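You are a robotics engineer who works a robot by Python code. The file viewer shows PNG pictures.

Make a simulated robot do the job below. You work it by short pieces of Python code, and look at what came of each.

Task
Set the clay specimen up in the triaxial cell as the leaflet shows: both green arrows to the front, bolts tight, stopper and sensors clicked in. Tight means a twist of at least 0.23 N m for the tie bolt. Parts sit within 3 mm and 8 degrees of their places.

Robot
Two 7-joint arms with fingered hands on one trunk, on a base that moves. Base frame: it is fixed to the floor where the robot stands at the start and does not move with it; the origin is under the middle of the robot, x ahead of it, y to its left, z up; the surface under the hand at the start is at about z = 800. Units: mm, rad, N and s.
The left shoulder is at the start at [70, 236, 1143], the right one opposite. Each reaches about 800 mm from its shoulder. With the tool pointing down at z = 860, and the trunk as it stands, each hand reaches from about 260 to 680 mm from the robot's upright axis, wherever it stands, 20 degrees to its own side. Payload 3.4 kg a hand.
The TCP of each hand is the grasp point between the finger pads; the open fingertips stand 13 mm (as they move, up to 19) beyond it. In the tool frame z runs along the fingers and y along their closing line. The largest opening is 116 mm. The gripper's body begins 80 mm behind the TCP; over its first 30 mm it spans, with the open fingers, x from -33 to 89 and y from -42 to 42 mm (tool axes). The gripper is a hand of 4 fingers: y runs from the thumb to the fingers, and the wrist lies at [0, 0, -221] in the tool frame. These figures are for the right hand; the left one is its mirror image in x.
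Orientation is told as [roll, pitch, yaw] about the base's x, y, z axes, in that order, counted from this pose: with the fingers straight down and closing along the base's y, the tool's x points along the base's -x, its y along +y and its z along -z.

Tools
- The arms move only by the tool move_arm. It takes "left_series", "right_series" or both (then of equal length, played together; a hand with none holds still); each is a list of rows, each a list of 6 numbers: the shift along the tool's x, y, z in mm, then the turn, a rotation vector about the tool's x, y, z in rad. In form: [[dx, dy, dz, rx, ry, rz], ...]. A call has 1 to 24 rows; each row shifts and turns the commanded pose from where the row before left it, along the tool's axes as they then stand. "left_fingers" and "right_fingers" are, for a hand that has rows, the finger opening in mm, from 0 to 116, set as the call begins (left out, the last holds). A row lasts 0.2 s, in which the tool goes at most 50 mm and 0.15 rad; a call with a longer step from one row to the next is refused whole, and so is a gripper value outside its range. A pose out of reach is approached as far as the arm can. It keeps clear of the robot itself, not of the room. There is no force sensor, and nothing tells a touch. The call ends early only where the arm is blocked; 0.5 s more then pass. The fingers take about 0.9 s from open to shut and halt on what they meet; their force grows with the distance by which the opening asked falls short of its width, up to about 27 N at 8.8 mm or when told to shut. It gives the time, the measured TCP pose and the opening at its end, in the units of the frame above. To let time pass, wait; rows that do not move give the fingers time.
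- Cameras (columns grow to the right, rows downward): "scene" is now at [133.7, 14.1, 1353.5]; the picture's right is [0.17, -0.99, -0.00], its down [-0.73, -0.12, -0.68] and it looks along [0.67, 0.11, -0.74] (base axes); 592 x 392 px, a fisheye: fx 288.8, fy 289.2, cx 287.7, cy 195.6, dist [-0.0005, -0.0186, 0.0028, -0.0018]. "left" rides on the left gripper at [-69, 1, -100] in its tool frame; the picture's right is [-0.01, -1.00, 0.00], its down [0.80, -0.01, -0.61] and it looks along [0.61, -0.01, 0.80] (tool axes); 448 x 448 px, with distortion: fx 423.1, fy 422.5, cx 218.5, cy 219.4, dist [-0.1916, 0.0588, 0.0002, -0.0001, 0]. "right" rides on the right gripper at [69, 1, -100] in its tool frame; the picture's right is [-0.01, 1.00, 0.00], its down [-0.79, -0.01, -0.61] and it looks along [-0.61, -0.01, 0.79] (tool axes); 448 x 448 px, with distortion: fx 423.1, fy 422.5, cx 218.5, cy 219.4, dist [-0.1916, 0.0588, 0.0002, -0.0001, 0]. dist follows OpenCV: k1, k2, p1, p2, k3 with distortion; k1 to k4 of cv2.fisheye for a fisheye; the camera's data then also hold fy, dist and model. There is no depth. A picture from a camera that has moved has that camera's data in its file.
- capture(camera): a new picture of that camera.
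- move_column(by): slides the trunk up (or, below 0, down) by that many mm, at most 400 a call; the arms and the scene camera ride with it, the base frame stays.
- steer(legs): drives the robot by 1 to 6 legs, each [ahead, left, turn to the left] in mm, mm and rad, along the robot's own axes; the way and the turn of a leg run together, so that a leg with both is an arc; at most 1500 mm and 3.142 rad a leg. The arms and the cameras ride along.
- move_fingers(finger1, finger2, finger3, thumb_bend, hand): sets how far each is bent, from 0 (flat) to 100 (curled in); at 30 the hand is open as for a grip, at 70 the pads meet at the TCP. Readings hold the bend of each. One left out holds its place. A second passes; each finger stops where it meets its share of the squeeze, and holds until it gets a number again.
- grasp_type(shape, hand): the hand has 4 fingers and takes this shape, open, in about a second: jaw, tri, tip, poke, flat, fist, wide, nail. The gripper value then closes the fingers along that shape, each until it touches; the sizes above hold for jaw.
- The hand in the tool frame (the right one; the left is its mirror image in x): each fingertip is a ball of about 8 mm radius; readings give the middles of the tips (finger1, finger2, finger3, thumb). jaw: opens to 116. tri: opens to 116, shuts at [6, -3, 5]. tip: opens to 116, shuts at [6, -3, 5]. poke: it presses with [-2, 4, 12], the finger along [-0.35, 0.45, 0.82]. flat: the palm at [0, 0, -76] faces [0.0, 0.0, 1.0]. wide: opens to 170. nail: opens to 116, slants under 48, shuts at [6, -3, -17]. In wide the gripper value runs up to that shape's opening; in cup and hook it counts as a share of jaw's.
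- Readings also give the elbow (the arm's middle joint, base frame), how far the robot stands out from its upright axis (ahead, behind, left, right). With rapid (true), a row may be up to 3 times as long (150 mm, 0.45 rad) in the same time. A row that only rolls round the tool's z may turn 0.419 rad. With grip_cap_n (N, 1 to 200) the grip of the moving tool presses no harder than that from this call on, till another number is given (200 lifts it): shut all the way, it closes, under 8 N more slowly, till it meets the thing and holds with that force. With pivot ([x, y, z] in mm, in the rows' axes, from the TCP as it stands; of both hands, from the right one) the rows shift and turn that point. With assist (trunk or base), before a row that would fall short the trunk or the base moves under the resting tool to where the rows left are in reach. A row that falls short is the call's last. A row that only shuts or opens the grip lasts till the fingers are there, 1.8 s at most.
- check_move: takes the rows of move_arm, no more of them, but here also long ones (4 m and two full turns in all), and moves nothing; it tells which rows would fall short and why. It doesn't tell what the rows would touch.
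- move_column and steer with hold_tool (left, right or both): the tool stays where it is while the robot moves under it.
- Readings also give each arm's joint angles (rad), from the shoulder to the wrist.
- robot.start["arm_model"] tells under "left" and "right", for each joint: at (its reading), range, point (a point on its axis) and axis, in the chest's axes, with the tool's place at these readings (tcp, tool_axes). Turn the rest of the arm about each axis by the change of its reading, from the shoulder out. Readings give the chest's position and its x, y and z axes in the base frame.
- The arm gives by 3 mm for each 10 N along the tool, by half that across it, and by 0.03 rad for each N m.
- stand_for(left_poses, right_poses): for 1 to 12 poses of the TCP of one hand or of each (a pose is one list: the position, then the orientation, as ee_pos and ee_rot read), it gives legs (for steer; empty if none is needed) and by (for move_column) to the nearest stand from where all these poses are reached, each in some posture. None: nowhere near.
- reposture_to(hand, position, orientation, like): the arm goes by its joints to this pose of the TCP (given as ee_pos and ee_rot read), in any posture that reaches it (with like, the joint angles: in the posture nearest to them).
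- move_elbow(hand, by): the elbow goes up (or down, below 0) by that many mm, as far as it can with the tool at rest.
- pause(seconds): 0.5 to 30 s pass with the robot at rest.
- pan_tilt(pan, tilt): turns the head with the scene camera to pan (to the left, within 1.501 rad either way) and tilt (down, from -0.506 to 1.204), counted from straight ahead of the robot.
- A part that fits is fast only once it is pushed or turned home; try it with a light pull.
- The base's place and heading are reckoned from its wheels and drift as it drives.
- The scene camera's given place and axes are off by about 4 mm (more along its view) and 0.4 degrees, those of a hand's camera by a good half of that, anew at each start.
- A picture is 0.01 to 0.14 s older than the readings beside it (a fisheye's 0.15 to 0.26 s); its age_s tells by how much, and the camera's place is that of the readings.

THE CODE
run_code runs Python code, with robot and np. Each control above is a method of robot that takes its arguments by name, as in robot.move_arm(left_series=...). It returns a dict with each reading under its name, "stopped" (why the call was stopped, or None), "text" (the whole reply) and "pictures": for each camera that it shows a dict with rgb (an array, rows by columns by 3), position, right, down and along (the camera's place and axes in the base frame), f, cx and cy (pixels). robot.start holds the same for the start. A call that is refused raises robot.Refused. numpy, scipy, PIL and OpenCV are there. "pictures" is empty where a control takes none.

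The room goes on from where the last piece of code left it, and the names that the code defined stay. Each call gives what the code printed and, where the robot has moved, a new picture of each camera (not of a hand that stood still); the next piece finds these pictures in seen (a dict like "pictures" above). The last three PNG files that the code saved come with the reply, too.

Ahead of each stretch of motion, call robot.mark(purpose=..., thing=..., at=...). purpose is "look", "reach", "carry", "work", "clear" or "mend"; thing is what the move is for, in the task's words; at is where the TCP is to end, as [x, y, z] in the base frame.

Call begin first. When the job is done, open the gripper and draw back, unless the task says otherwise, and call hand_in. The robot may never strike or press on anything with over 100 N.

Request:
begin()

```text
The code runs in /workdir/runs/start0.
time_s: 0.0
left_ee_pos: [501.0, 237.7, 1165.7]
left_ee_rot: [0.0, 0.001, 0.002]
left_finger_gap: 116.0
left_shape: jaw
left_bend: [30.0, 30.0, 30.0, 30.0]
left_fingertips: [[-18.7, 65.6, 4.4], [19.3, 66.2, 4.3], [18.9, -65.9, 5.1], [-18.6, -65.5, 5.5]]
left_joint angles: [2.063, 0.693, -1.52, 1.309, -1.279, 2.011, -0.878]
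left_elbow: [269.4, 390.1, 1252.8]
right_ee_pos: [548.6, -148.8, 1192.2]
right_ee_rot: [-0.001, 0.003, -0.001]
right_finger_gap: 115.9
right_shape: jaw
right_bend: [30.0, 30.0, 30.0, 30.0]
right_fingertips: [[18.6, 66.3, 5.0], [-19.0, 65.6, 4.8], [-19.6, -65.7, 5.0], [17.9, -66.3, 4.6]]
right_joint angles: [2.091, 0.262, -1.573, 0.794, -1.288, 2.011, 2.168]
right_elbow: [305.8, -278.2, 1276.6]
trunk travel left (down, up): [-650.0, 290.0]
robot x, y, heading: [-0.7, 0.6, 0.003]
stands out: [600.0, 263.0, 455.0, 341.0]
chest position: [3.3, 1.2, 1142.4]
chest axes: [[1.0, 0.0, -0.0033], [0.0, 1.0, -0.0005], [0.0033, 0.0005, 1.0]]
head pan, tilt: [0.168, 0.822]
at 0 s; pictures: scene, right, left
```

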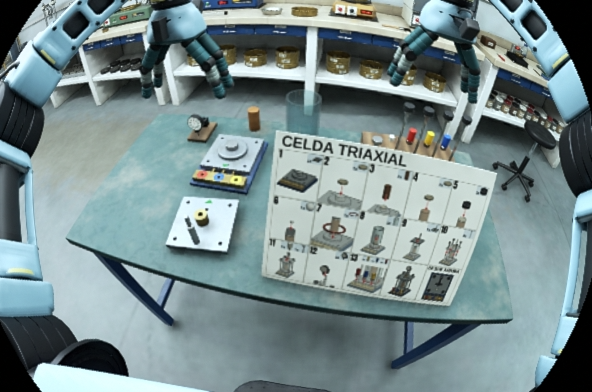

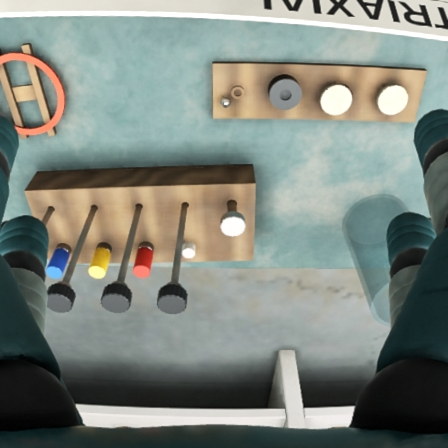

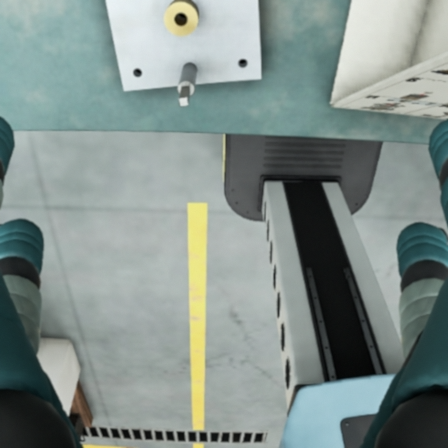

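```python
import cv2, json
from PIL import Image
print(robot.start.keys())
P=robot.start['pictures']
for k,v in P.items():
    print(k,{a:(b if a!='rgb' else b.shape) for a,b in v.items()})
print(json.dumps(robot.start['arm_model'],default=lambda x:np.array(x).tolist())[:4000])
def crop(img,x0,y0,x1,y1,s,name):
    c=img[y0:y1,x0:x1]
    c=cv2.resize(c,None,fx=s,fy=s,interpolation=cv2.INTER_CUBIC)
    Image.fromarray(c).save(name)
crop(P['scene']['rgb'],255,120,505,315,5,'leaf.png')
crop(P['scene']['rgb'],150,80,470,270,4,'parts.png')
crop(P['right']['rgb'],0,0,448,448,2.5,'r.png')
```

```text
dict_keys(['stopped', 'text', 'time_s', 'left_ee_pos', 'left_ee_rot', 'left_finger_gap', 'left_shape', 'left_bend', 'left_fingertips', 'left_joint angles', 'left_elbow', 'right_ee_pos', 'right_ee_rot', 'right_finger_gap', 'right_shape', 'right_bend', 'right_fingertips', 'right_joint angles', 'right_elbow', 'trunk travel left (down, up)', 'robot x, y, heading', 'stands out', 'chest position', 'chest axes', 'head pan, tilt', 'pictures', 'arm_model'])
scene {'position': array([ 133.7,   14.1, 1353.5]), 'right': array([ 1.667e-01, -9.860e-01, -1.000e-04]), 'down': array([-0.7251, -0.1225, -0.6777]), 'along': array([ 0.6682,  0.113 , -0.7353]), 'f': 288.8, 'cx': 287.7, 'cy': 195.6, 'fy': 289.2, 'dist': array([-0.0005, -0.0186,  0.0028, -0.0018]), 'model': 'fisheye', 'age_s': 0.208, 'rgb': (392, 592, 3)}
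right {'position': array([ 479.4, -149.4, 1292.4]), 'right': array([8.3e-03, 1.0e+00, 2.0e-04]), 'down': array([ 0.7948, -0.0067,  0.6068]), 'along': array([ 0.6068, -0.0049, -0.7948]), 'f': 423.1, 'cx': 218.5, 'cy': 219.4, 'fy': 422.5, 'dist': array([-1.916e-01,  5.880e-02,  2.000e-04, -1.000e-04,  0.000e+00]), 'model': 'radial', 'age_s': 0.05, 'rgb': (448, 448, 3)}
left {'position': array([ 570.7,  239. , 1266.7]), 'right': array([ 8.8e-03, -1.0e+00,  3.0e-04]), 'down': array([-0.7943, -0.0069,  0.6074]), 'along': array([-0.6074, -0.0057, -0.7944]), 'f': 423.1, 'cx': 218.5, 'cy': 219.4, 'fy': 422.5, 'dist': array([-1.916e-01,  5.880e-02,  2.000e-04, -1.000e-04,  0.000e+00]), 'model': 'radial', 'age_s': 0.045, 'rgb': (448, 448, 3)}
{"left": {"at": [2.06246, 0.6929, -1.52018, 1.309, -1.27898, 2.01149, -0.87877], "range": [[-1.15192, 2.96706], [-0.40143, 2.56563], [-2.56563, 2.56563], [0.03491, 2.51327], [-2.86234, 2.86234], [-2.00713, 2.00713], [-3.00197, 3.00197]], "point": [[66.3, 168.7, 0.4], [66.3, 235.6, 0.4], [121.8, 287.9, 30.4], [266.8, 388.2, 110.4], [349.0, 355.5, 159.7], [492.3, 236.4, 248.5], [492.6, 236.4, 193.5]], "axis": [[0.0, -1.0, -0.0005], [-0.475, -0.0004, 0.88], [-0.6771, -0.6386, -0.3657], [0.5028, -0.0386, -0.8635], [-0.6943, 0.5771, -0.43], [0.6378, 0.7702, 0.0038], [-0.0054, -0.0004, 1.0]], "slides": [false, false, false, false, false, false, false], "tcp": [493.5, 236.5, 27.1], "tool_axes": [[-1.0, -0.0004, -0.0054], [-0.0004, 1.0, 0.0004], [0.0054, 0.0004, -1.0]]}, "right": {"at": [2.09108, 0.2611, -1.57184, 0.79395, -1.2884, 2.01062, 2.167], "range": [[-1.15192, 2.96706], [-0.40143, 2.56563], [-2.56563, 2.56563], [0.03491, 2.51327], [-2.86234, 2.86234], [-2.00713, 2.00713], [-3.00197, 3.00197]], "point": [[66.3, -169.7, 0.2], [66.3, -236.6, 0.2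], [134.9, -257.8, 39.8], [301.5, -279.6, 136.0], [386.6, -255.0, 185.0], [540.6, -150.2, 273.8], [540.9, -150.1, 218.8]], "axis": [[0.0, -1.0, -0.0005], [0.4999, 0.0004, -0.8661], [0.8367, -0.2584, 0.4829], [-0.4997, 0.0006, 0.8662], [0.7463, 0.5078, 0.4302], [-0.5615, 0.8275, -0.0028], [0.0056, 0.0004, -1.0]], "slides": [false, false, false, false, false, false, false], "tcp": [541.9, -150.1, 52.4], "tool_axes": [[-1.0, 0.0, -0.0056], [0.0, 1.0, 0.0004], [0.0056, 0.0004, -1.0]]}}
at 0 s; pictures: leaf.png, parts.png, r.png
```

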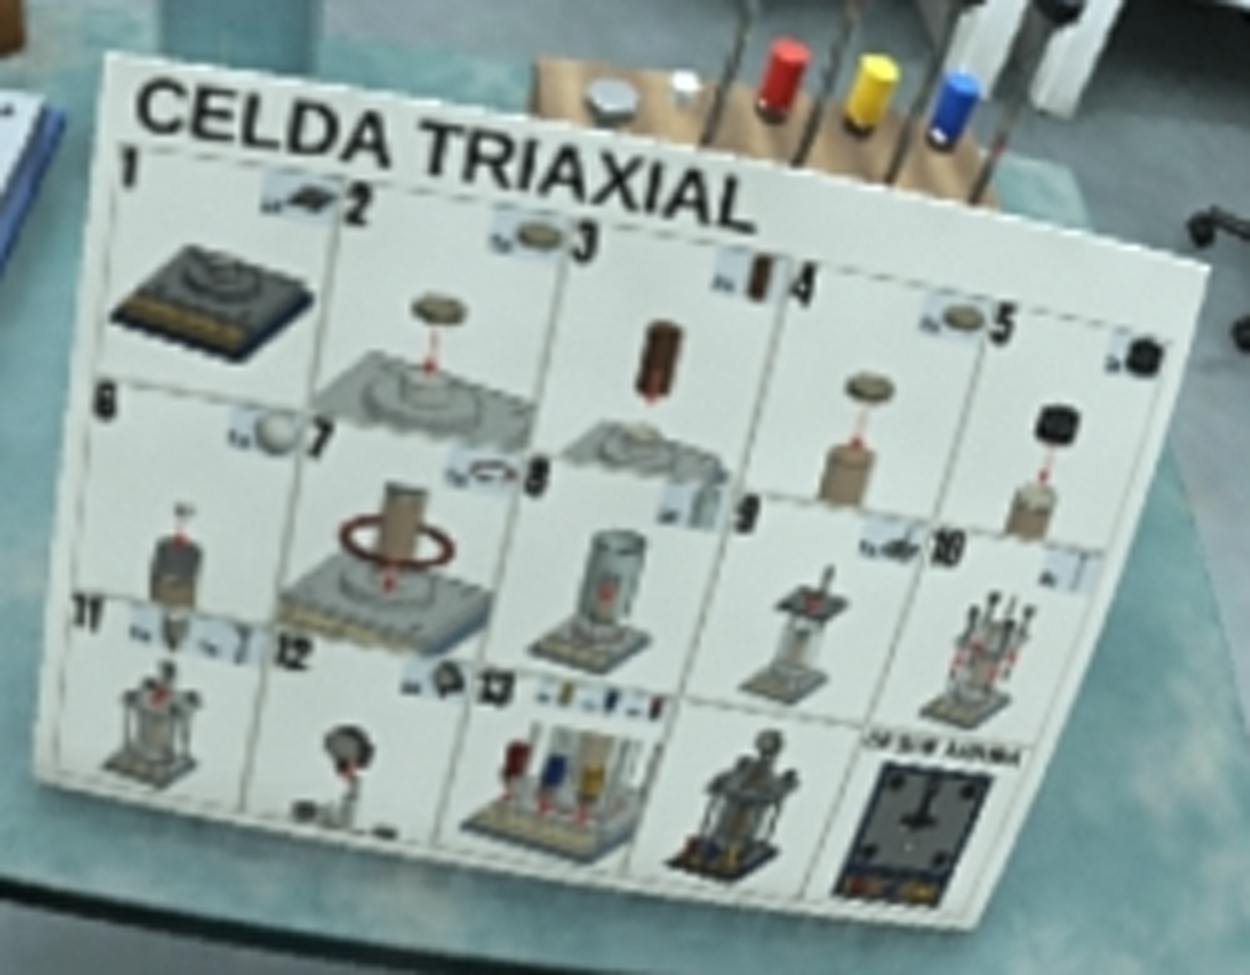

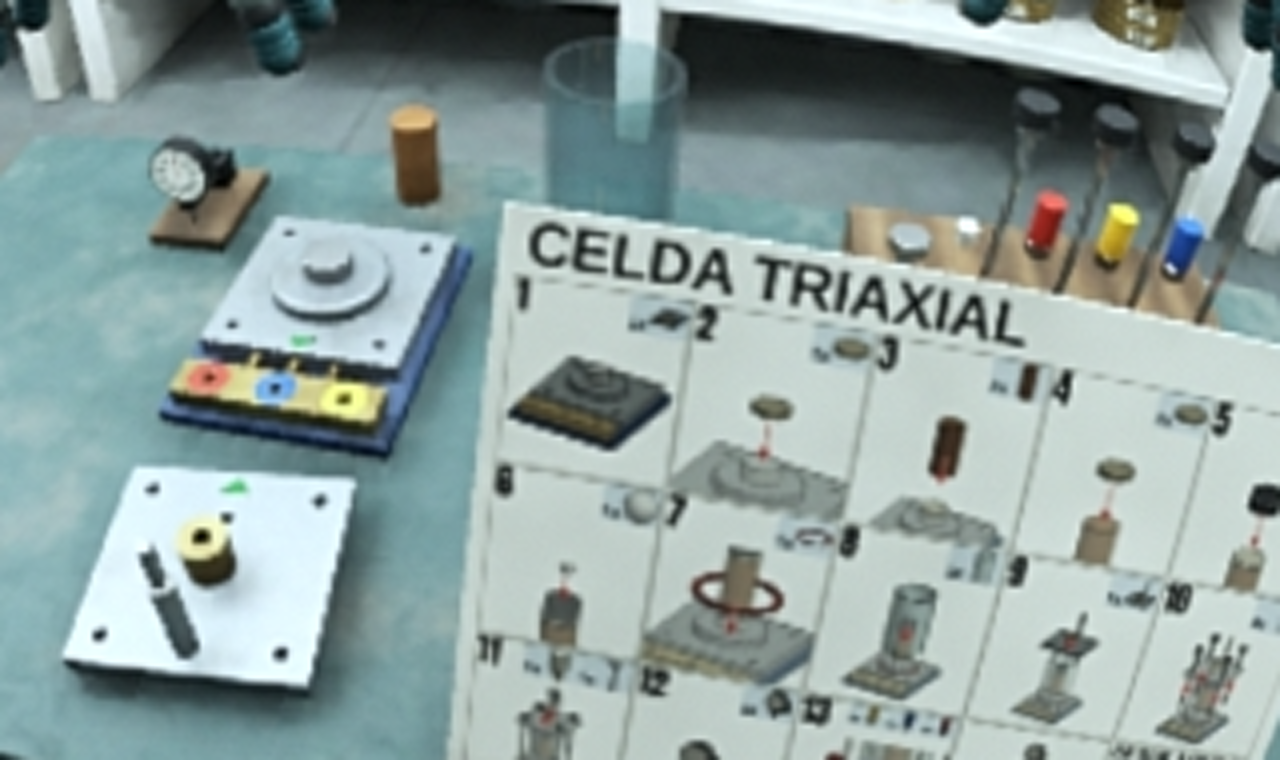

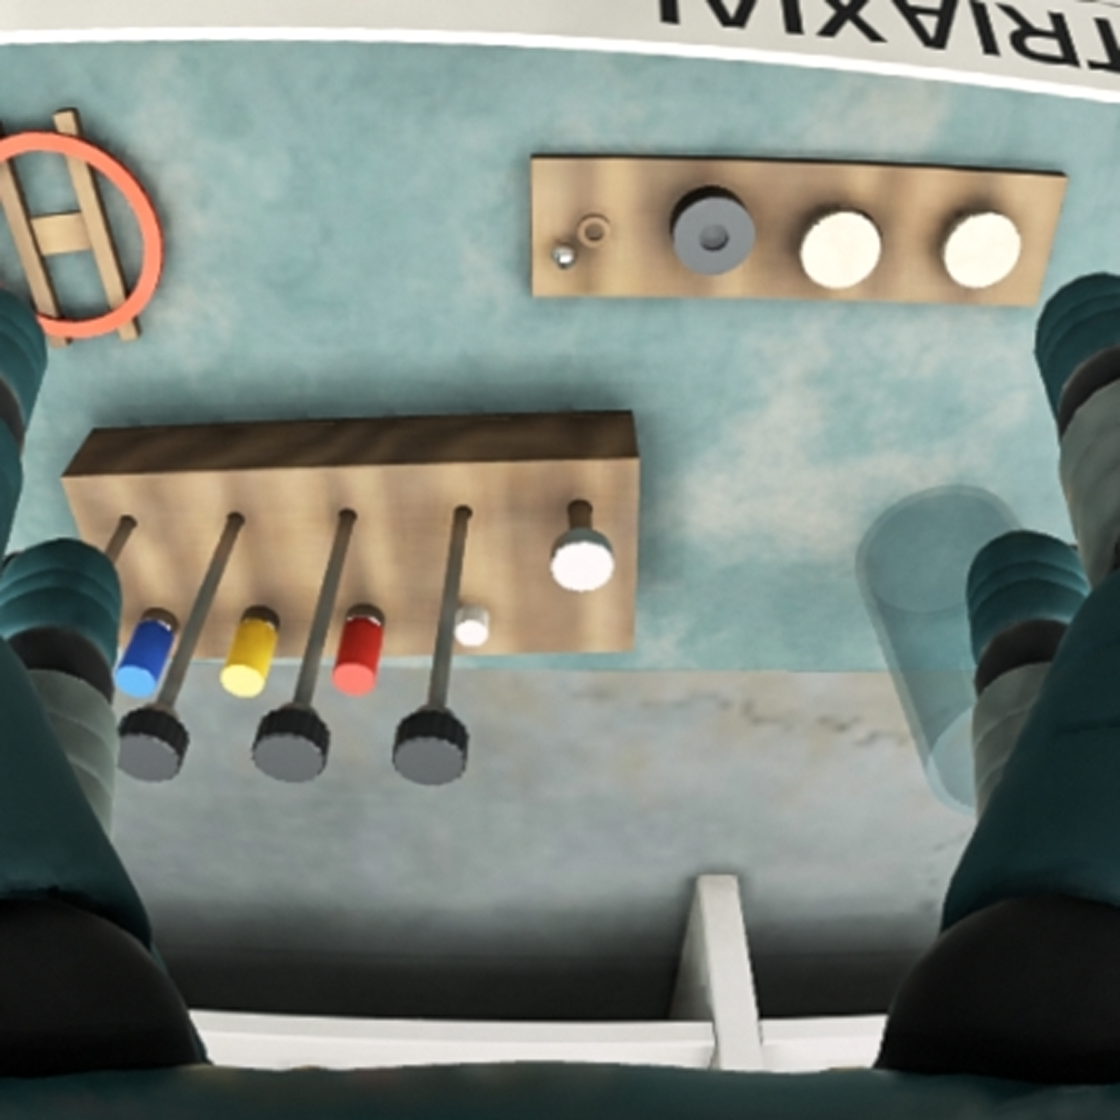

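```python
from scipy.spatial.transform import Rotation as Rot
from scipy.optimize import least_squares
np.set_printoptions(precision=1,suppress=True,linewidth=160)
def Kof(p): return np.array([[p['f'],0,p['cx']],[0,p.get('fy',p['f']),p['cy']],[0,0,1.]])
def Rof(p):
    R=np.array([p['right'],p['down'],p['along']],float).T
    u,s,vt=np.linalg.svd(R); return u@vt
def ray(p,uv):
    uv=np.array(uv,float).reshape(-1,1,2)
    if p['model']=='fisheye':
        n=cv2.fisheye.undistortPoints(uv,Kof(p),np.array(p['dist'],float)).reshape(-1,2)
    else:
        n=cv2.undistortPointsIter(uv,Kof(p),np.array(p['dist'],float),None,None,(3,100,1e-9)).reshape(-1,2)
    d=np.c_[n,np.ones(len(n))]@Rof(p).T
    return d/np.linalg.norm(d,axis=1)[:,None]
def onz(p,uv,z):
    d=ray(p,uv); o=np.array(p['position'],float)
    r=o+d*((z-o[2])/d[:,2])[:,None]
    return r[0] if len(r)==1 else r
def proj(p,X):
    X=np.array(X,float).reshape(-1,3)
    c=(X-np.array(p['position']))@Rof(p)
    if p['model']=='fisheye':
        uv,_=cv2.fisheye.projectPoints(c.reshape(-1,1,3),np.zeros(3),np.zeros(3),Kof(p),np.array(p['dist'],float))
    else:
        uv,_=cv2.projectPoints(c.reshape(-1,1,3),np.zeros(3),np.zeros(3),Kof(p),np.array(p['dist'],float))
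    uv=uv.reshape(-1,2)
    return uv[0] if len(uv)==1 else uv
def tri(*obs):
    A=np.zeros((3,3));b=np.zeros(3);L=[]
    for p,uv in obs:
        d=ray(p,uv)[0];o=np.array(p['position'],float);M=np.eye(3)-np.outer(d,d);A+=M;b+=M@o;L.append((M,o))
    X=np.linalg.solve(A,b)
    return X,[round(float(np.linalg.norm(M@(X-o))),1) for M,o in L]
def zoom(p,x0,y0,x1,y1,s,name,pts=None,grid=10):
    img=p['rgb'] if isinstance(p,dict) else p
    x0,y0,x1,y1=[int(round(a)) for a in (x0,y0,x1,y1)]
    M=np.array([[s,0,-(x0-0.5)*s-0.5],[0,s,-(y0-0.5)*s-0.5]],float)
    c=cv2.warpAffine(img,M,(int((x1-x0)*s),int((y1-y0)*s)),flags=cv2.INTER_CUBIC).copy()
    if grid:
        for x in range((x0//grid+1)*grid,x1,grid):
            X=int(round((x-x0+0.5)*s-0.5)); cv2.line(c,(X,0),(X,8),(255,255,0),1); 
            cv2.putText(c,str(x),(X-12,20),0,0.4,(255,255,0),1)
            for y in range((y0//grid+1)*grid,y1,grid):
                Y=int(round((y-y0+0.5)*s-0.5)); cv2.circle(c,(X,Y),1,(255,0,255),-1)
        for y in range((y0//grid+1)*grid,y1,grid):
            Y=int(round((y-y0+0.5)*s-0.5)); cv2.line(c,(0,Y),(8,Y),(255,255,0),1); cv2.putText(c,str(y),(10,Y+4),0,0.4,(255,255,0),1)
    if pts is not None:
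        for u,v in np.array(pts).reshape(-1,2):
            cv2.circle(c,(int(round((u-x0+0.5)*s-0.5)),int(round((v-y0+0.5)*s-0.5))),1,(255,0,0),-1)
    Image.fromarray(c).save(name); return c
S0,R0,L0=P['scene'],P['right'],P['left']
print('table corners',onz(S0,[[66,238],[512,321],[158,114]],800))
print('table front edge L',onz(L0,[[20,130],[400,143]],800))
print('table far edge R',onz(R0,[[260,268],[380,269]],800))
print('leaflet foot',onz(S0,[[262,276],[450,306]],800), onz(L0,[331,105],800))
zoom(S0,155,95,285,265,7,'a.png')
zoom(L0,90,0,280,120,6,'b.png')
zoom(R0,200,50,440,130,5,'c.png')
```

```text
table corners [[ 369.4  695.2  800. ]
 [ 328.8 -489.3  800. ]
 [ 992.2  692.8  800. ]]
table front edge L [[352.6 485.1 800. ]
 [337.9   6.8 800. ]]
table far edge R [[954.6 -86.3 800. ]
 [961.6 115.6 800. ]]
leaflet foot [[ 399.   114.3  800. ]
 [ 371.7 -306.6  800. ]] [384.9 104.7 800. ]
at 0 s; pictures: a.png, b.png, c.png
```

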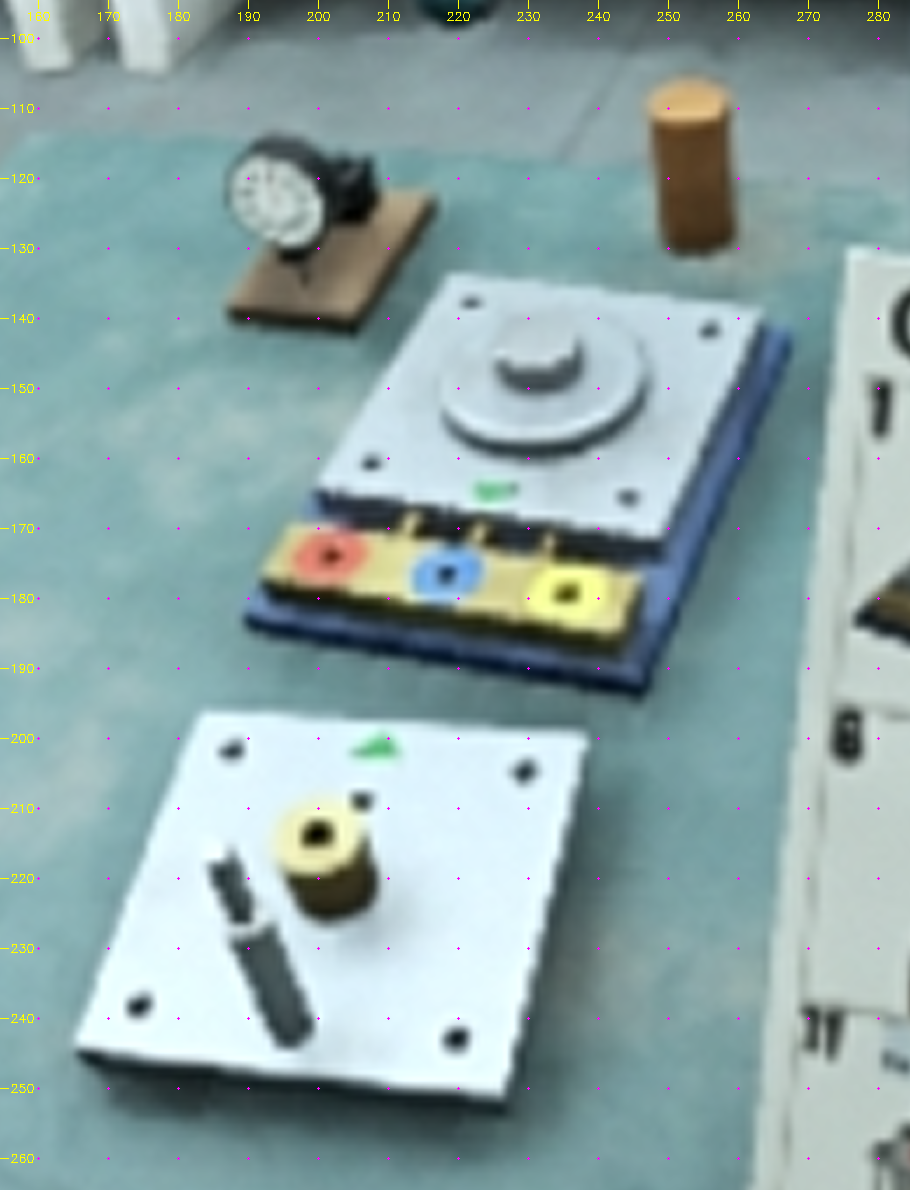

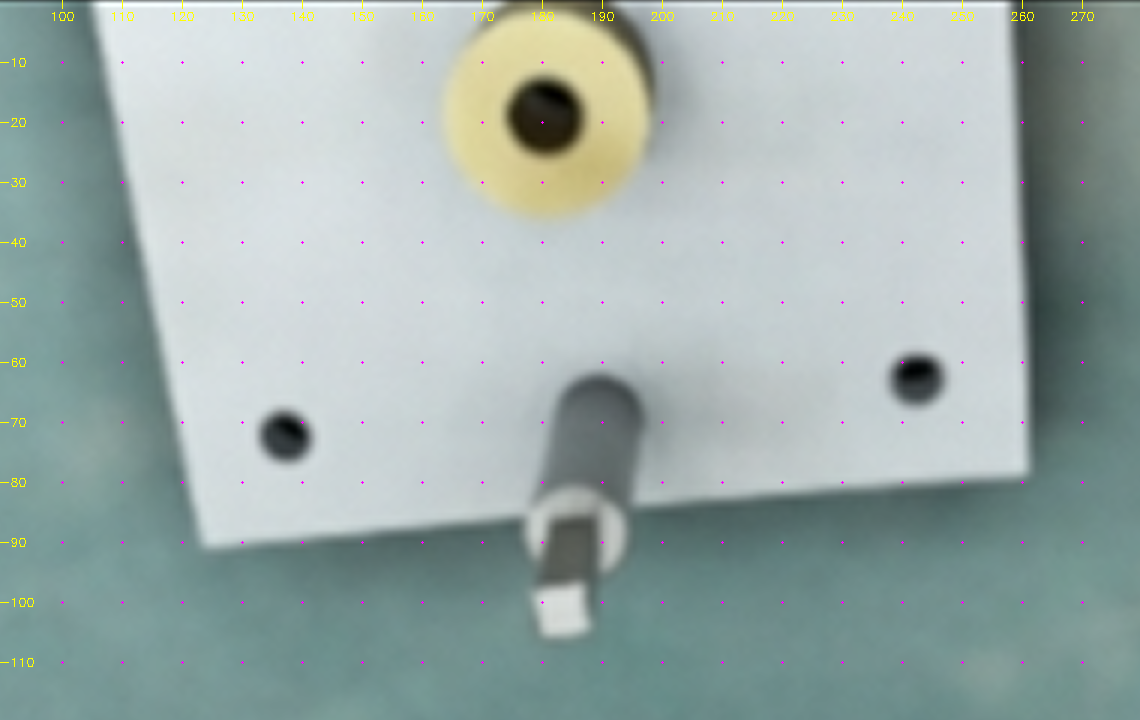

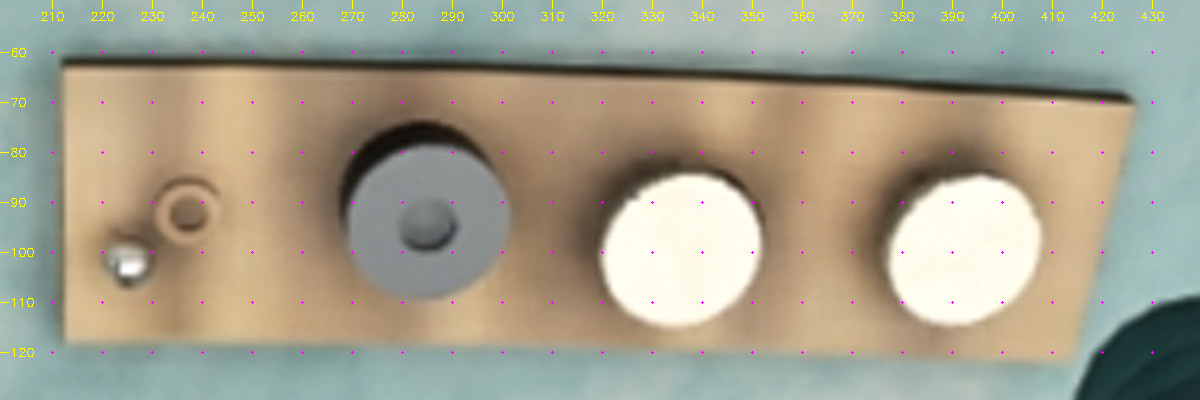

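```python
print('lid corner near-left',tri((S0,[165.5,244]),(L0,[123.5,90.8])))
print('lid corner near-right',tri((S0,[227,251.5]),(L0,[261,78.3])))
print('lid hole nl',tri((S0,[174.4,238.2]),(L0,[137.3,72.4])))
print('lid hole nr',tri((S0,[219.7,243]),(L0,[242.5,62.9])))
print('bush top',tri((S0,[200,213.7]),(L0,[180.6,19])))
print('post top',tri((S0,[186,216]),(L0,[183.3,101.3])))
r=robot.capture(camera='right'); R1=r['pictures']['right']; print(r['time_s'])
zoom(R1,200,50,300,130,8,'a.png')
zoom(S0,350,90,490,175,8,'b.png')
zoom(R0,10,150,270,330,4.5,'c.png')
```

```text
lid corner near-left (array([412.5, 339.2, 836. ]), [0.8, 0.8])
lid corner near-right (array([425.7, 193.8, 833.6]), [0.7, 0.7])
lid hole nl (array([432.2, 323.2, 836.2]), [1.5, 1.5])
lid hole nr (array([442.2, 214.5, 836. ]), [1.4, 1.4])
bush top (array([491.7, 273.6, 863.7]), [1.1, 1.1])
post top (array([435.5, 268.1, 925.4]), [0.6, 0.6])
Traceback (most recent call last):
  File "code3", line 8, in <module>
    r=robot.capture(camera='right'); R1=r['pictures']['right']; print(r['time_s'])
                                                                      ~^^^^^^^^^^
KeyError: 'time_s'
at 0 s; pictures: none, as the robot has not moved
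```

```python
print(r.keys(), r['text'])
zoom(R1,200,50,300,130,8,'a.png')
zoom(S0,350,90,490,175,8,'b.png')
zoom(R0,10,150,270,330,4.5,'c.png')
```

```text
dict_keys(['stopped', 'text', 'taken', 'pictures']) taken
at 0 s; pictures: a.png, b.png, c.png
```

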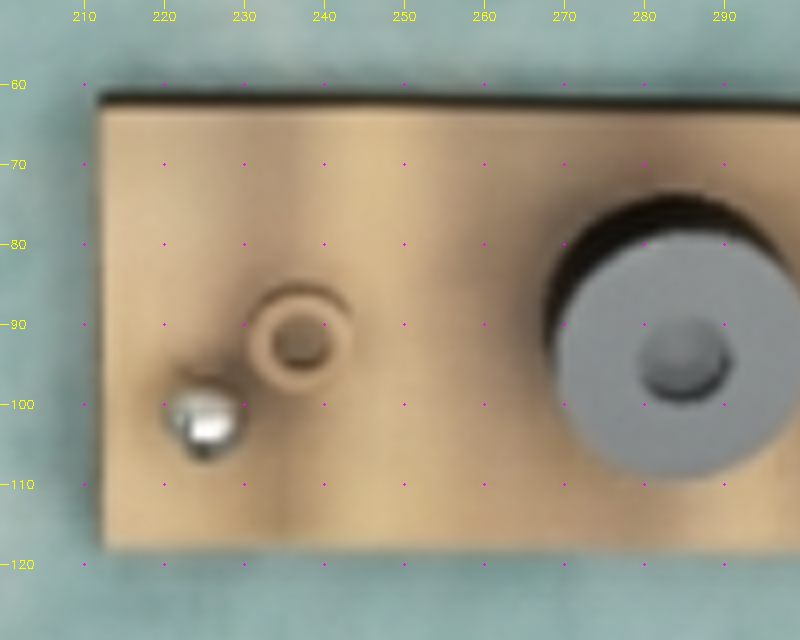

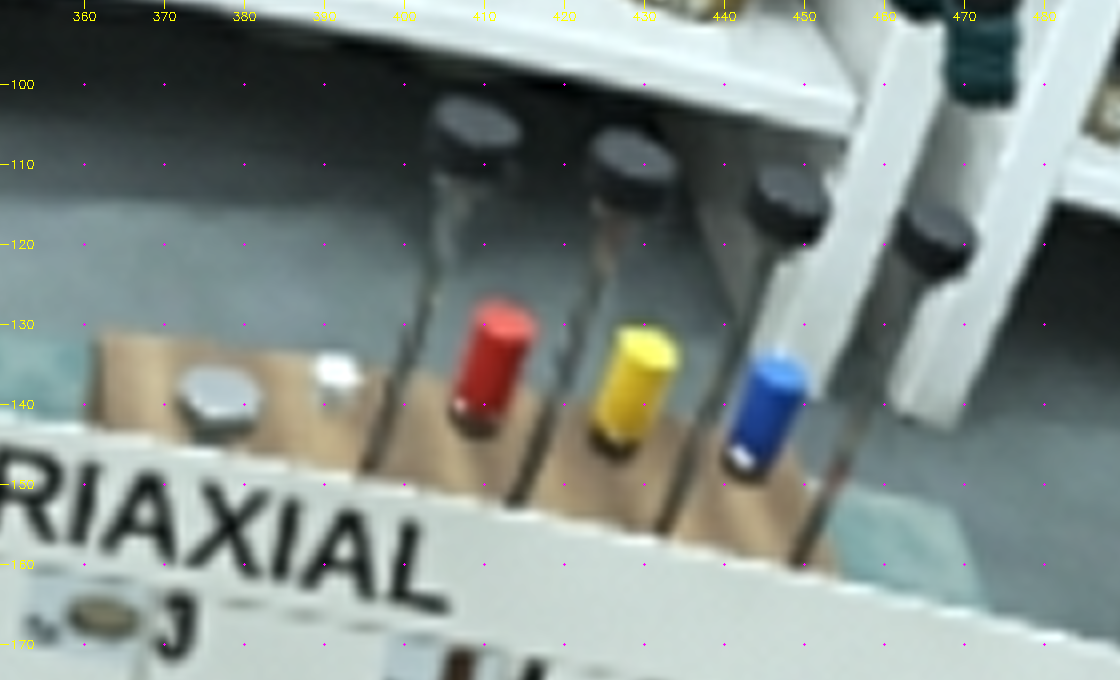

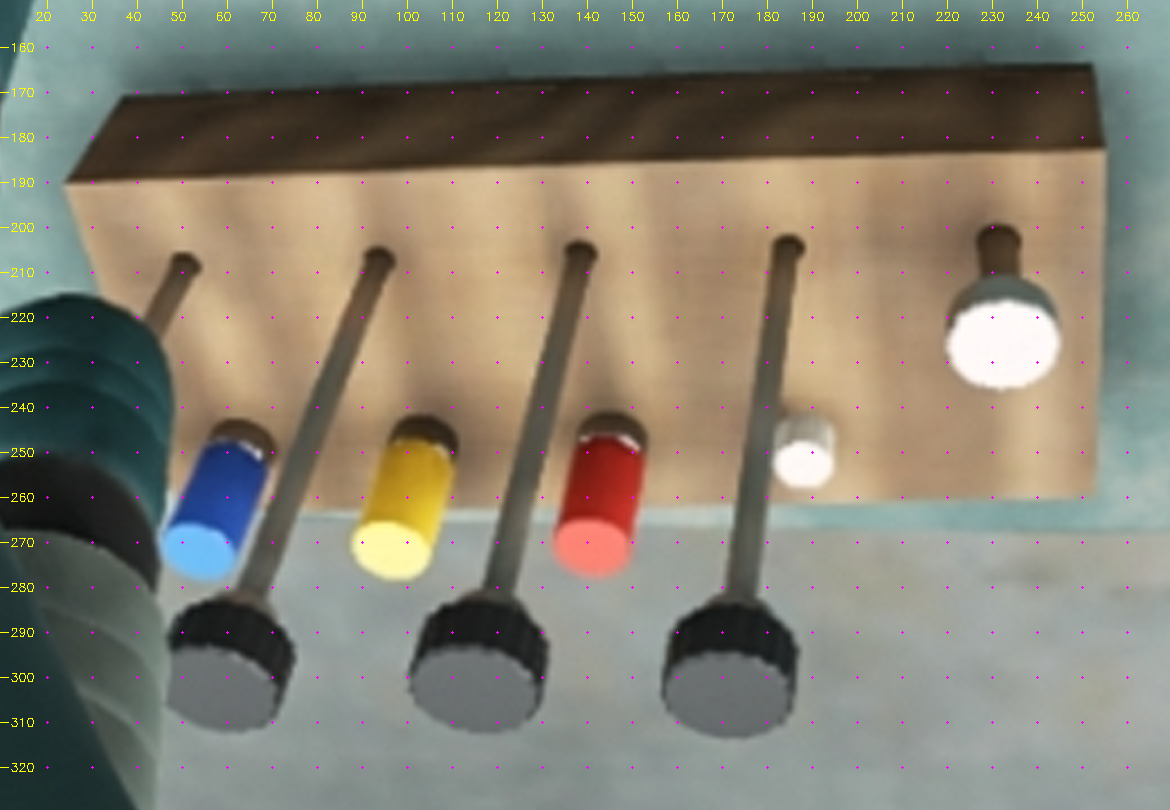

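```python
print('bolt1 top',tri((S0,[409,105]),(R0,[171.5,304])))
print('bolt2 top',tri((S0,[428.5,108.8]),(R0,[115.5,302.5])))
print('bolt3 top',tri((S0,[448.3,113]),(R0,[58.5,302.5])))
print('red top',tri((S0,[412.3,129.5]),(R0,[141.3,271.3])))
print('yel top',tri((S0,[430.2,133]),(R0,[96.6,271.8])))
print('blue top',tri((S0,[446.6,136.3]),(R0,[53.6,272])))
print('stopper top',tri((S0,[391.5,135.8]),(R0,[188,252.8])))
print('piston top',tri((S0,[376.8,138.3]),(R0,[232.5,226])))
print('rack corner far-left',tri((S0,[362.3,131]),(R0,[252.8,260.3])))
print('bolt holes',onz(R0,[[184.5,204.5],[138.5,205.7],[93.5,207.3],[50.5,208.5]],855))
for z in (810,820,830):
  print(z,'stones,cap,ball,seat',onz(R0,[[392.5,99.5],[336,99.5],[285,93.8],[225,102],[237,92]],z))
print('oring',onz(R0,[[65,97],[20,55],[20,133]],820))
print('base top corners',onz(S0,[[199.5,164.5],[249,171.5],[263.3,138.3],[219,133.5]],835))
print('base holes',onz(S0,[[207.7,160.6],[244.3,165.6],[256,141.7],[222,137.8]],835))
print('specimen foot',onz(S0,[254,127.7],800),'cyl',onz(R0,[376,219],800))
print('dial board',onz(S0,[[187,139],[205.5,140.5],[217,122.5]],808))
zoom(S0,255,125,380,225,9,'a.png',grid=0)
zoom(S0,370,140,500,250,9,'b.png',grid=0)
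zoom(S0,258,225,480,312,6,'c.png',grid=0)
```

```text
bolt1 top (array([ 800.1, -193.6, 1015.4]), [5.9, 5.9])
bolt2 top (array([ 791.6, -246.6, 1020.4]), [6.4, 6.4])
bolt3 top (array([ 786.3, -302.2, 1024.6]), [6.1, 6.1])
red top (array([ 862.8, -245.3,  904.7]), [7.5, 7.5])
yel top (array([ 861.6, -304.1,  905.8]), [7.1, 7.1])
blue top (array([ 859.2, -360.5,  908.1]), [7.7, 7.7])
stopper top (array([ 864.4, -187.2,  868.4]), [7.5, 7.5])
piston top (array([ 795.7, -129.2,  897.8]), [7.1, 7.1])
rack corner far-left (array([898.4, -98.4, 847.7]), [6.3, 6.3])
bolt holes [[ 789.2 -195.   855. ]
 [ 790.4 -254.1  855. ]
 [ 792.2 -313.7  855. ]
 [ 793.4 -372.8  855. ]]
810 stones,cap,ball,seat [[ 663.9   62.9  810. ]
 [ 666.1   -8.7  810. ]
 [ 660.   -71.6  810. ]
 [ 670.5 -143.1  810. ]
 [ 657.9 -128.9  810. ]]
820 stones,cap,ball,seat [[ 660.1   58.5  820. ]
 [ 662.3  -11.6  820. ]
 [ 656.2  -73.2  820. ]
 [ 666.5 -143.2  820. ]
 [ 654.2 -129.3  820. ]]
830 stones,cap,ball,seat [[ 656.3   54.1  830. ]
 [ 658.4  -14.6  830. ]
 [ 652.5  -74.9  830. ]
 [ 662.6 -143.4  830. ]
 [ 650.5 -129.7  830. ]]
oring [[ 654.8 -333.6  820. ]
 [ 600.7 -377.8  820. ]
 [ 699.6 -403.3  820. ]]
base top corners [[680.9 359.  835. ]
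 [673.8 210.2 835. ]
 [826.1 206.5 835. ]
 [833.  354.1 835. ]]
base holes [[700.3 340.9 835. ]
 [694.9 229.3 835. ]
 [805.9 224.4 835. ]
 [811.6 336.  835. ]]
specimen foot [929.  265.7 800. ] cyl [856.5  84.4 800. ]
dial board [[827.5 474.3 808. ]
 [826.1 404.1 808. ]
 [934.4 403.5 808. ]]
at 0 s; pictures: a.png, b.png, c.png
```

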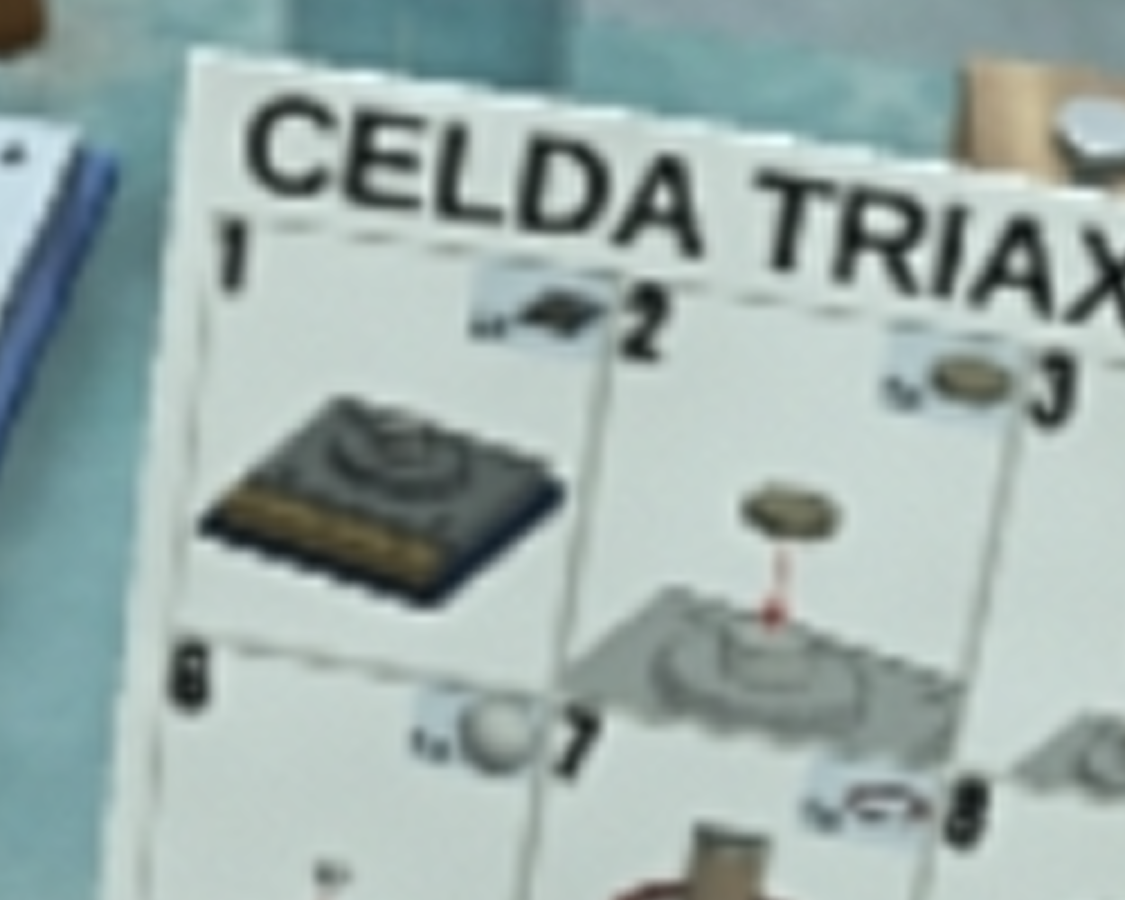

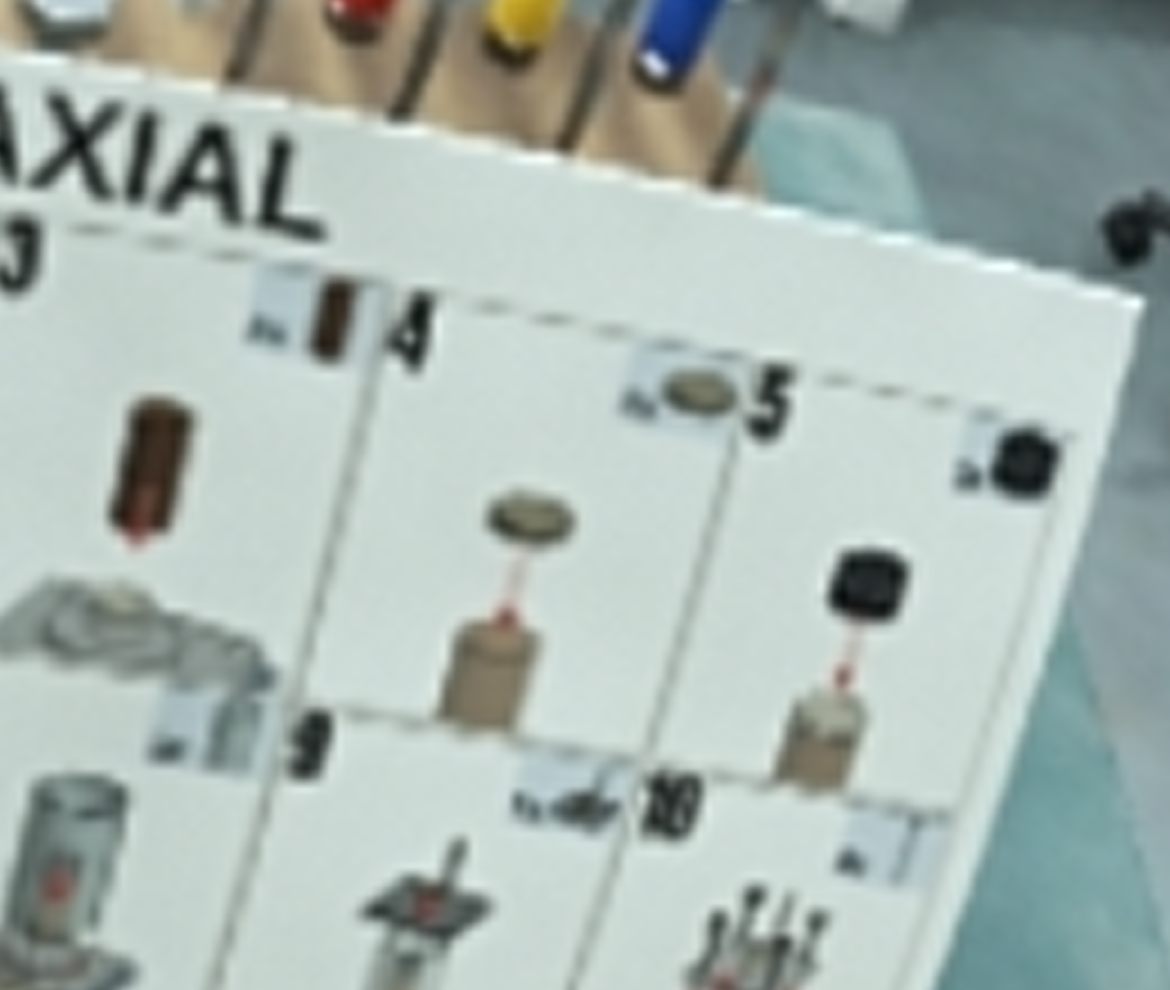

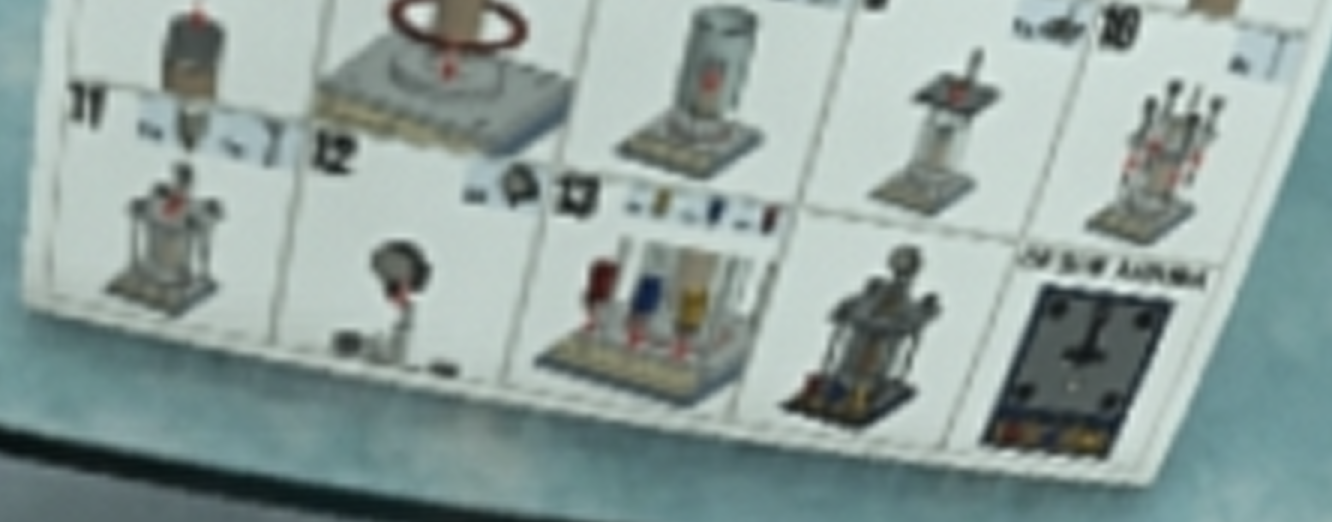

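```python
import time
# top edge of leaflet: plane from right cam, rays from scene
d=ray(R0,[[20,13],[430,36]]); n=np.cross(d[0],d[1]); o=np.array(R0['position'])
for uv in ([276,130],[496.5,169.5]):
    e=ray(S0,uv)[0]; s=np.array(S0['position']); t=n@(o-s)/(n@e); print('leaflet top',s+t*e)
print('feet',onz(S0,[[172,323],[393,367]],0))
for z in (150,200,250,300): print(z,'base front',onz(S0,[290,381],z),'rear',onz(L0,[[300,220],[225,180],[380,160]],z),'col',onz(L0,[[264,182],[338,182]],z))
zoom(L0,200,0,448,448,2.5,'a.png',grid=20)
zoom(S0,0,230,592,392,2.2,'b.png',grid=20)
```

```text
leaflet top [ 535.6  102.3 1072.8]
leaflet top [ 510.2 -301.8 1076.8]
feet [[ 419.8  645.9    0. ]
 [ 380.5 -439.4    0. ]]
150 base front [256.   25.7 150. ] rear [[-283.3  -42.   150. ]
 [-128.7  212.2  150. ]
 [ -47.4 -265.9  150. ]] col [[-134.7   90.3  150. ]
 [-130.8 -145.5  150. ]]
200 base front [250.9  25.3 200. ] rear [[-245.1  -29.4  200. ]
 [ -97.4  213.4  200. ]
 [ -19.7 -243.3  200. ]] col [[-103.1   96.9  200. ]
 [ -99.4 -128.3  200. ]]
250 base front [245.8  24.8 250. ] rear [[-206.8  -16.8  250. ]
 [ -66.1  214.6  250. ]
 [   7.9 -220.7  250. ]] col [[ -71.5  103.6  250. ]
 [ -67.9 -111.1  250. ]]
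300 base front [240.7  24.3 300. ] rear [[-168.6   -4.3  300. ]
 [ -34.7  215.8  300. ]
 [  35.6 -198.1  300. ]] col [[-39.9 110.3 300. ]
 [-36.5 -93.9 300. ]]
at 0 s; pictures: a.png, b.png
```

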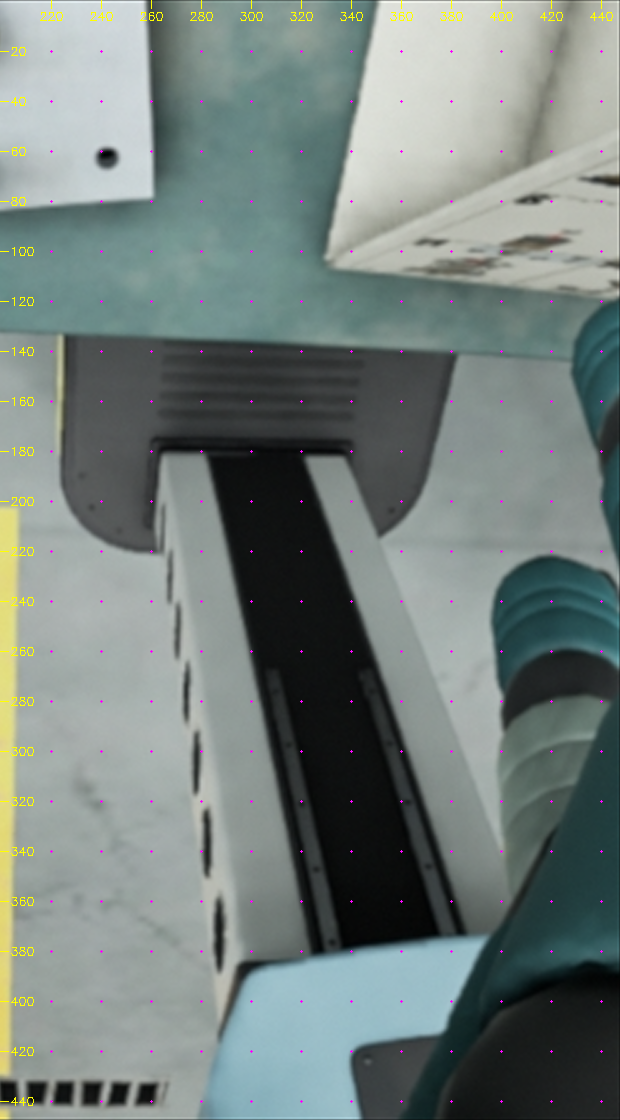

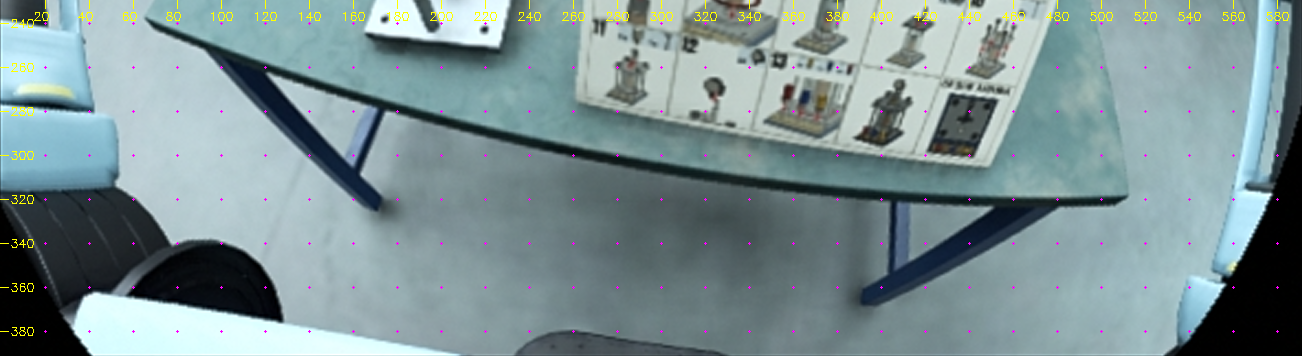

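```python
AM=robot.start['arm_model']
def fk(hand,q):
    m=AM[hand]; R=np.eye(3); t=np.zeros(3); pts=[]; axs=[]
    for i in range(7):
        p=np.array(m['point'][i]); a=np.array(m['axis'][i]); a=a/np.linalg.norm(a)
        pts.append(R@p+t); axs.append(R@a)
        Ri=Rot.from_rotvec(a*(q[i]-m['at'][i])).as_matrix()
        t=t+R@(p-Ri@p); R=R@Ri
    return R@np.array(m['tcp'])+t, R@np.array(m['tool_axes']).T, np.array(pts), np.array(axs)
RD=np.diag([-1.,1,-1])
def rpy2R(r): return Rot.from_euler('xyz',r).as_matrix()@RD
def R2rpy(R): return Rot.from_matrix(R@RD.T).as_euler('xyz')
for h in ('left','right'):
    q=np.array(AM[h]['at']); 
    for j4 in (0.035,0.3,0.6,1.0,2.5):
        q[3]=j4; p,R,pts,_=fk(h,q); print(h,j4,np.linalg.norm(pts[5]-pts[1]).round(1),end='; ')
    print()
def ik(hand,p,R,q0,elbow_w=0.0,iters=60):
    lo,hi=np.array(AM[hand]['range']).T; q=np.clip(np.array(q0,float),lo+0.02,hi-0.02)
    for it in range(iters):
        pp,RR,pts,axs=fk(hand,q)
        e=np.r_[(p-pp)/300,Rot.from_matrix(R@RR.T).as_rotvec()]
        J=np.r_[np.cross(axs,pp-pts).T/300,axs.T]
        if np.linalg.norm(e)<2e-4: break
        free=np.ones(7,bool)
        for k in range(3):
            Jf=J*free; dq=Jf.T@np.linalg.solve(Jf@Jf.T+1e-4*np.eye(6),e)
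            bad=((q+dq<lo+0.02)&(q<=lo+0.021))|((q+dq>hi-0.02)&(q>=hi-0.021))
            if not (bad&free).any(): break
            free&=~bad
        dq*=min(1,0.4/max(1e-9,abs(dq).max())); q=np.clip(q+dq,lo+0.02,hi-0.02)
    return q,np.linalg.norm(e)
tg={'stone1':(662,60,825),'ball':(669,-143,815),'oring':(655,-370,815),'cyl':(856,84,930),'bolt4':(793,-373,1008),'stop':(863,-187,865),'blue':(862,-360,890),'ped':(753,282,855),'farleft':(812,336,1010),'farleft_hi':(812,336,1220),'sens':(655,340,870)}
for X,Y,H in [(330,200,0),(360,200,0),(380,180,0),(330,150,0.3),(310,140,0.45),(300,120,0.55)]:
    sh=np.array([X,Y])+Rot.from_euler('z',H).as_matrix()[:2,:2]@[69,-236]
    col=X+(Rot.from_euler('z',H).as_matrix()[:2,:2]@[-68,-110])[0]
    print((X,Y,H),'sh',sh,'col',round(col),{k:int(np.linalg.norm(np.array(v[:2])-sh)) for k,v in tg.items()})
```

```text
left 0.035 577.9; left 0.3 579.1; left 0.6 568.2; left 1.0 534.0; left 2.5 238.0; 
right 0.035 577.8; right 0.3 579.0; right 0.6 568.2; right 1.0 534.0; right 2.5 238.0; 
(330, 200, 0) sh [399. -36.] col 262 {'stone1': 279, 'ball': 290, 'oring': 420, 'cyl': 472, 'bolt4': 518, 'stop': 487, 'blue': 565, 'ped': 475, 'farleft': 555, 'farleft_hi': 555, 'sens': 454}
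(360, 200, 0) sh [429. -36.] col 292 {'stone1': 252, 'ball': 262, 'oring': 403, 'cyl': 443, 'bolt4': 496, 'stop': 459, 'blue': 540, 'ped': 453, 'farleft': 533, 'farleft_hi': 533, 'sens': 438}
(380, 180, 0) sh [449. -56.] col 312 {'stone1': 242, 'ball': 236, 'oring': 375, 'cyl': 430, 'bolt4': 467, 'stop': 434, 'blue': 512, 'ped': 454, 'farleft': 534, 'farleft_hi': 534, 'sens': 446}
(330, 150, 0.3) sh [465.7 -55.1] col 298 {'stone1': 227, 'ball': 221, 'oring': 367, 'cyl': 414, 'bolt4': 456, 'stop': 418, 'blue': 500, 'ped': 442, 'farleft': 522, 'farleft_hi': 522, 'sens': 438}
(310, 140, 0.45) sh [474.8 -42.5] col 297 {'stone1': 213, 'ball': 218, 'oring': 373, 'cyl': 401, 'bolt4': 458, 'stop': 414, 'blue': 500, 'ped': 427, 'farleft': 506, 'farleft_hi': 506, 'sens': 422}
(300, 120, 0.55) sh [482.2 -45.1] col 300 {'stone1': 208, 'ball': 210, 'oring': 367, 'cyl': 395, 'bolt4': 451, 'stop': 406, 'blue': 493, 'ped': 424, 'farleft': 504, 'farleft_hi': 504, 'sens': 422}
at 0 s; pictures: none, as the robot has not moved
```

```python
LOG=[]   # every picture with the readings beside it
ST=dict(robot.start)
def upd(r):
    global ST
    if 'right_ee_pos' in r: ST=r
    return r
def snap(cam,tag):
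    p=robot.capture(camera=cam)['pictures'][cam]; p=dict(p); p['cam']=cam; p['tag']=tag
    p['st']={k:v for k,v in ST.items() if k not in('pictures','text','arm_model')}
    PIC[tag]=p; return p
PIC={}
for c,t in (('scene','S0'),('right','R0'),('left','L0')):
    p=dict(P[c]); p['cam']=c; p['tag']=t; p['st']={k:v for k,v in ST.items() if k not in('pictures','text','arm_model')}; PIC[t]=p
robot.mark(purpose='reach',thing='porous stone',at=[662,60,825])
r=upd(robot.move_column(by=200)); print(r['text'])
S1,R1,L1=snap('scene','S1'),snap('right','R1'),snap('left','L1')
zoom(L1,200,60,400,260,5,'a.png')
zoom(R1,0,0,448,260,2.6,'b.png',grid=20)
```

```text
time_s: 3.1
left_ee_pos: [501.6, 238.6, 1365.8]
left_ee_rot: [-0.001, 0.002, 0.002]
left_finger_gap: 116.0
left_shape: jaw
left_bend: [30.0, 30.0, 30.0, 30.0]
left_fingertips: [[-18.7, 65.6, 4.4], [19.3, 66.2, 4.3], [18.9, -65.9, 5.1], [-18.6, -65.5, 5.5]]
left_joint angles: [2.063, 0.691, -1.52, 1.304, -1.279, 2.014, -0.881]
left_elbow: [270.5, 388.5, 1449.5]
right_ee_pos: [550.8, -149.5, 1391.4]
right_ee_rot: [-0.003, 0.003, -0.001]
right_finger_gap: 115.9
right_shape: jaw
right_bend: [30.0, 30.0, 30.0, 30.0]
right_fingertips: [[18.6, 66.3, 5.0], [-19.0, 65.6, 4.8], [-19.6, -65.7, 5.0], [17.9, -66.3, 4.6]]
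right_joint angles: [2.094, 0.258, -1.576, 0.789, -1.285, 2.012, 2.164]
right_elbow: [303.5, -278.5, 1477.8]
trunk travel left (down, up): [-850.0, 90.0]
robot x, y, heading: [-0.7, 0.6, 0.003]
stands out: [601.0, 263.0, 455.0, 340.0]
chest position: [5.3, 1.0, 1342.1]
chest axes: [[1.0, 0.0, -0.0035], [0.0, 1.0, -0.0005], [0.0035, 0.0005, 1.0]]
head pan, tilt: [0.168, 0.822]
at 3 s; pictures: scene, right, left, a.png, b.png
```

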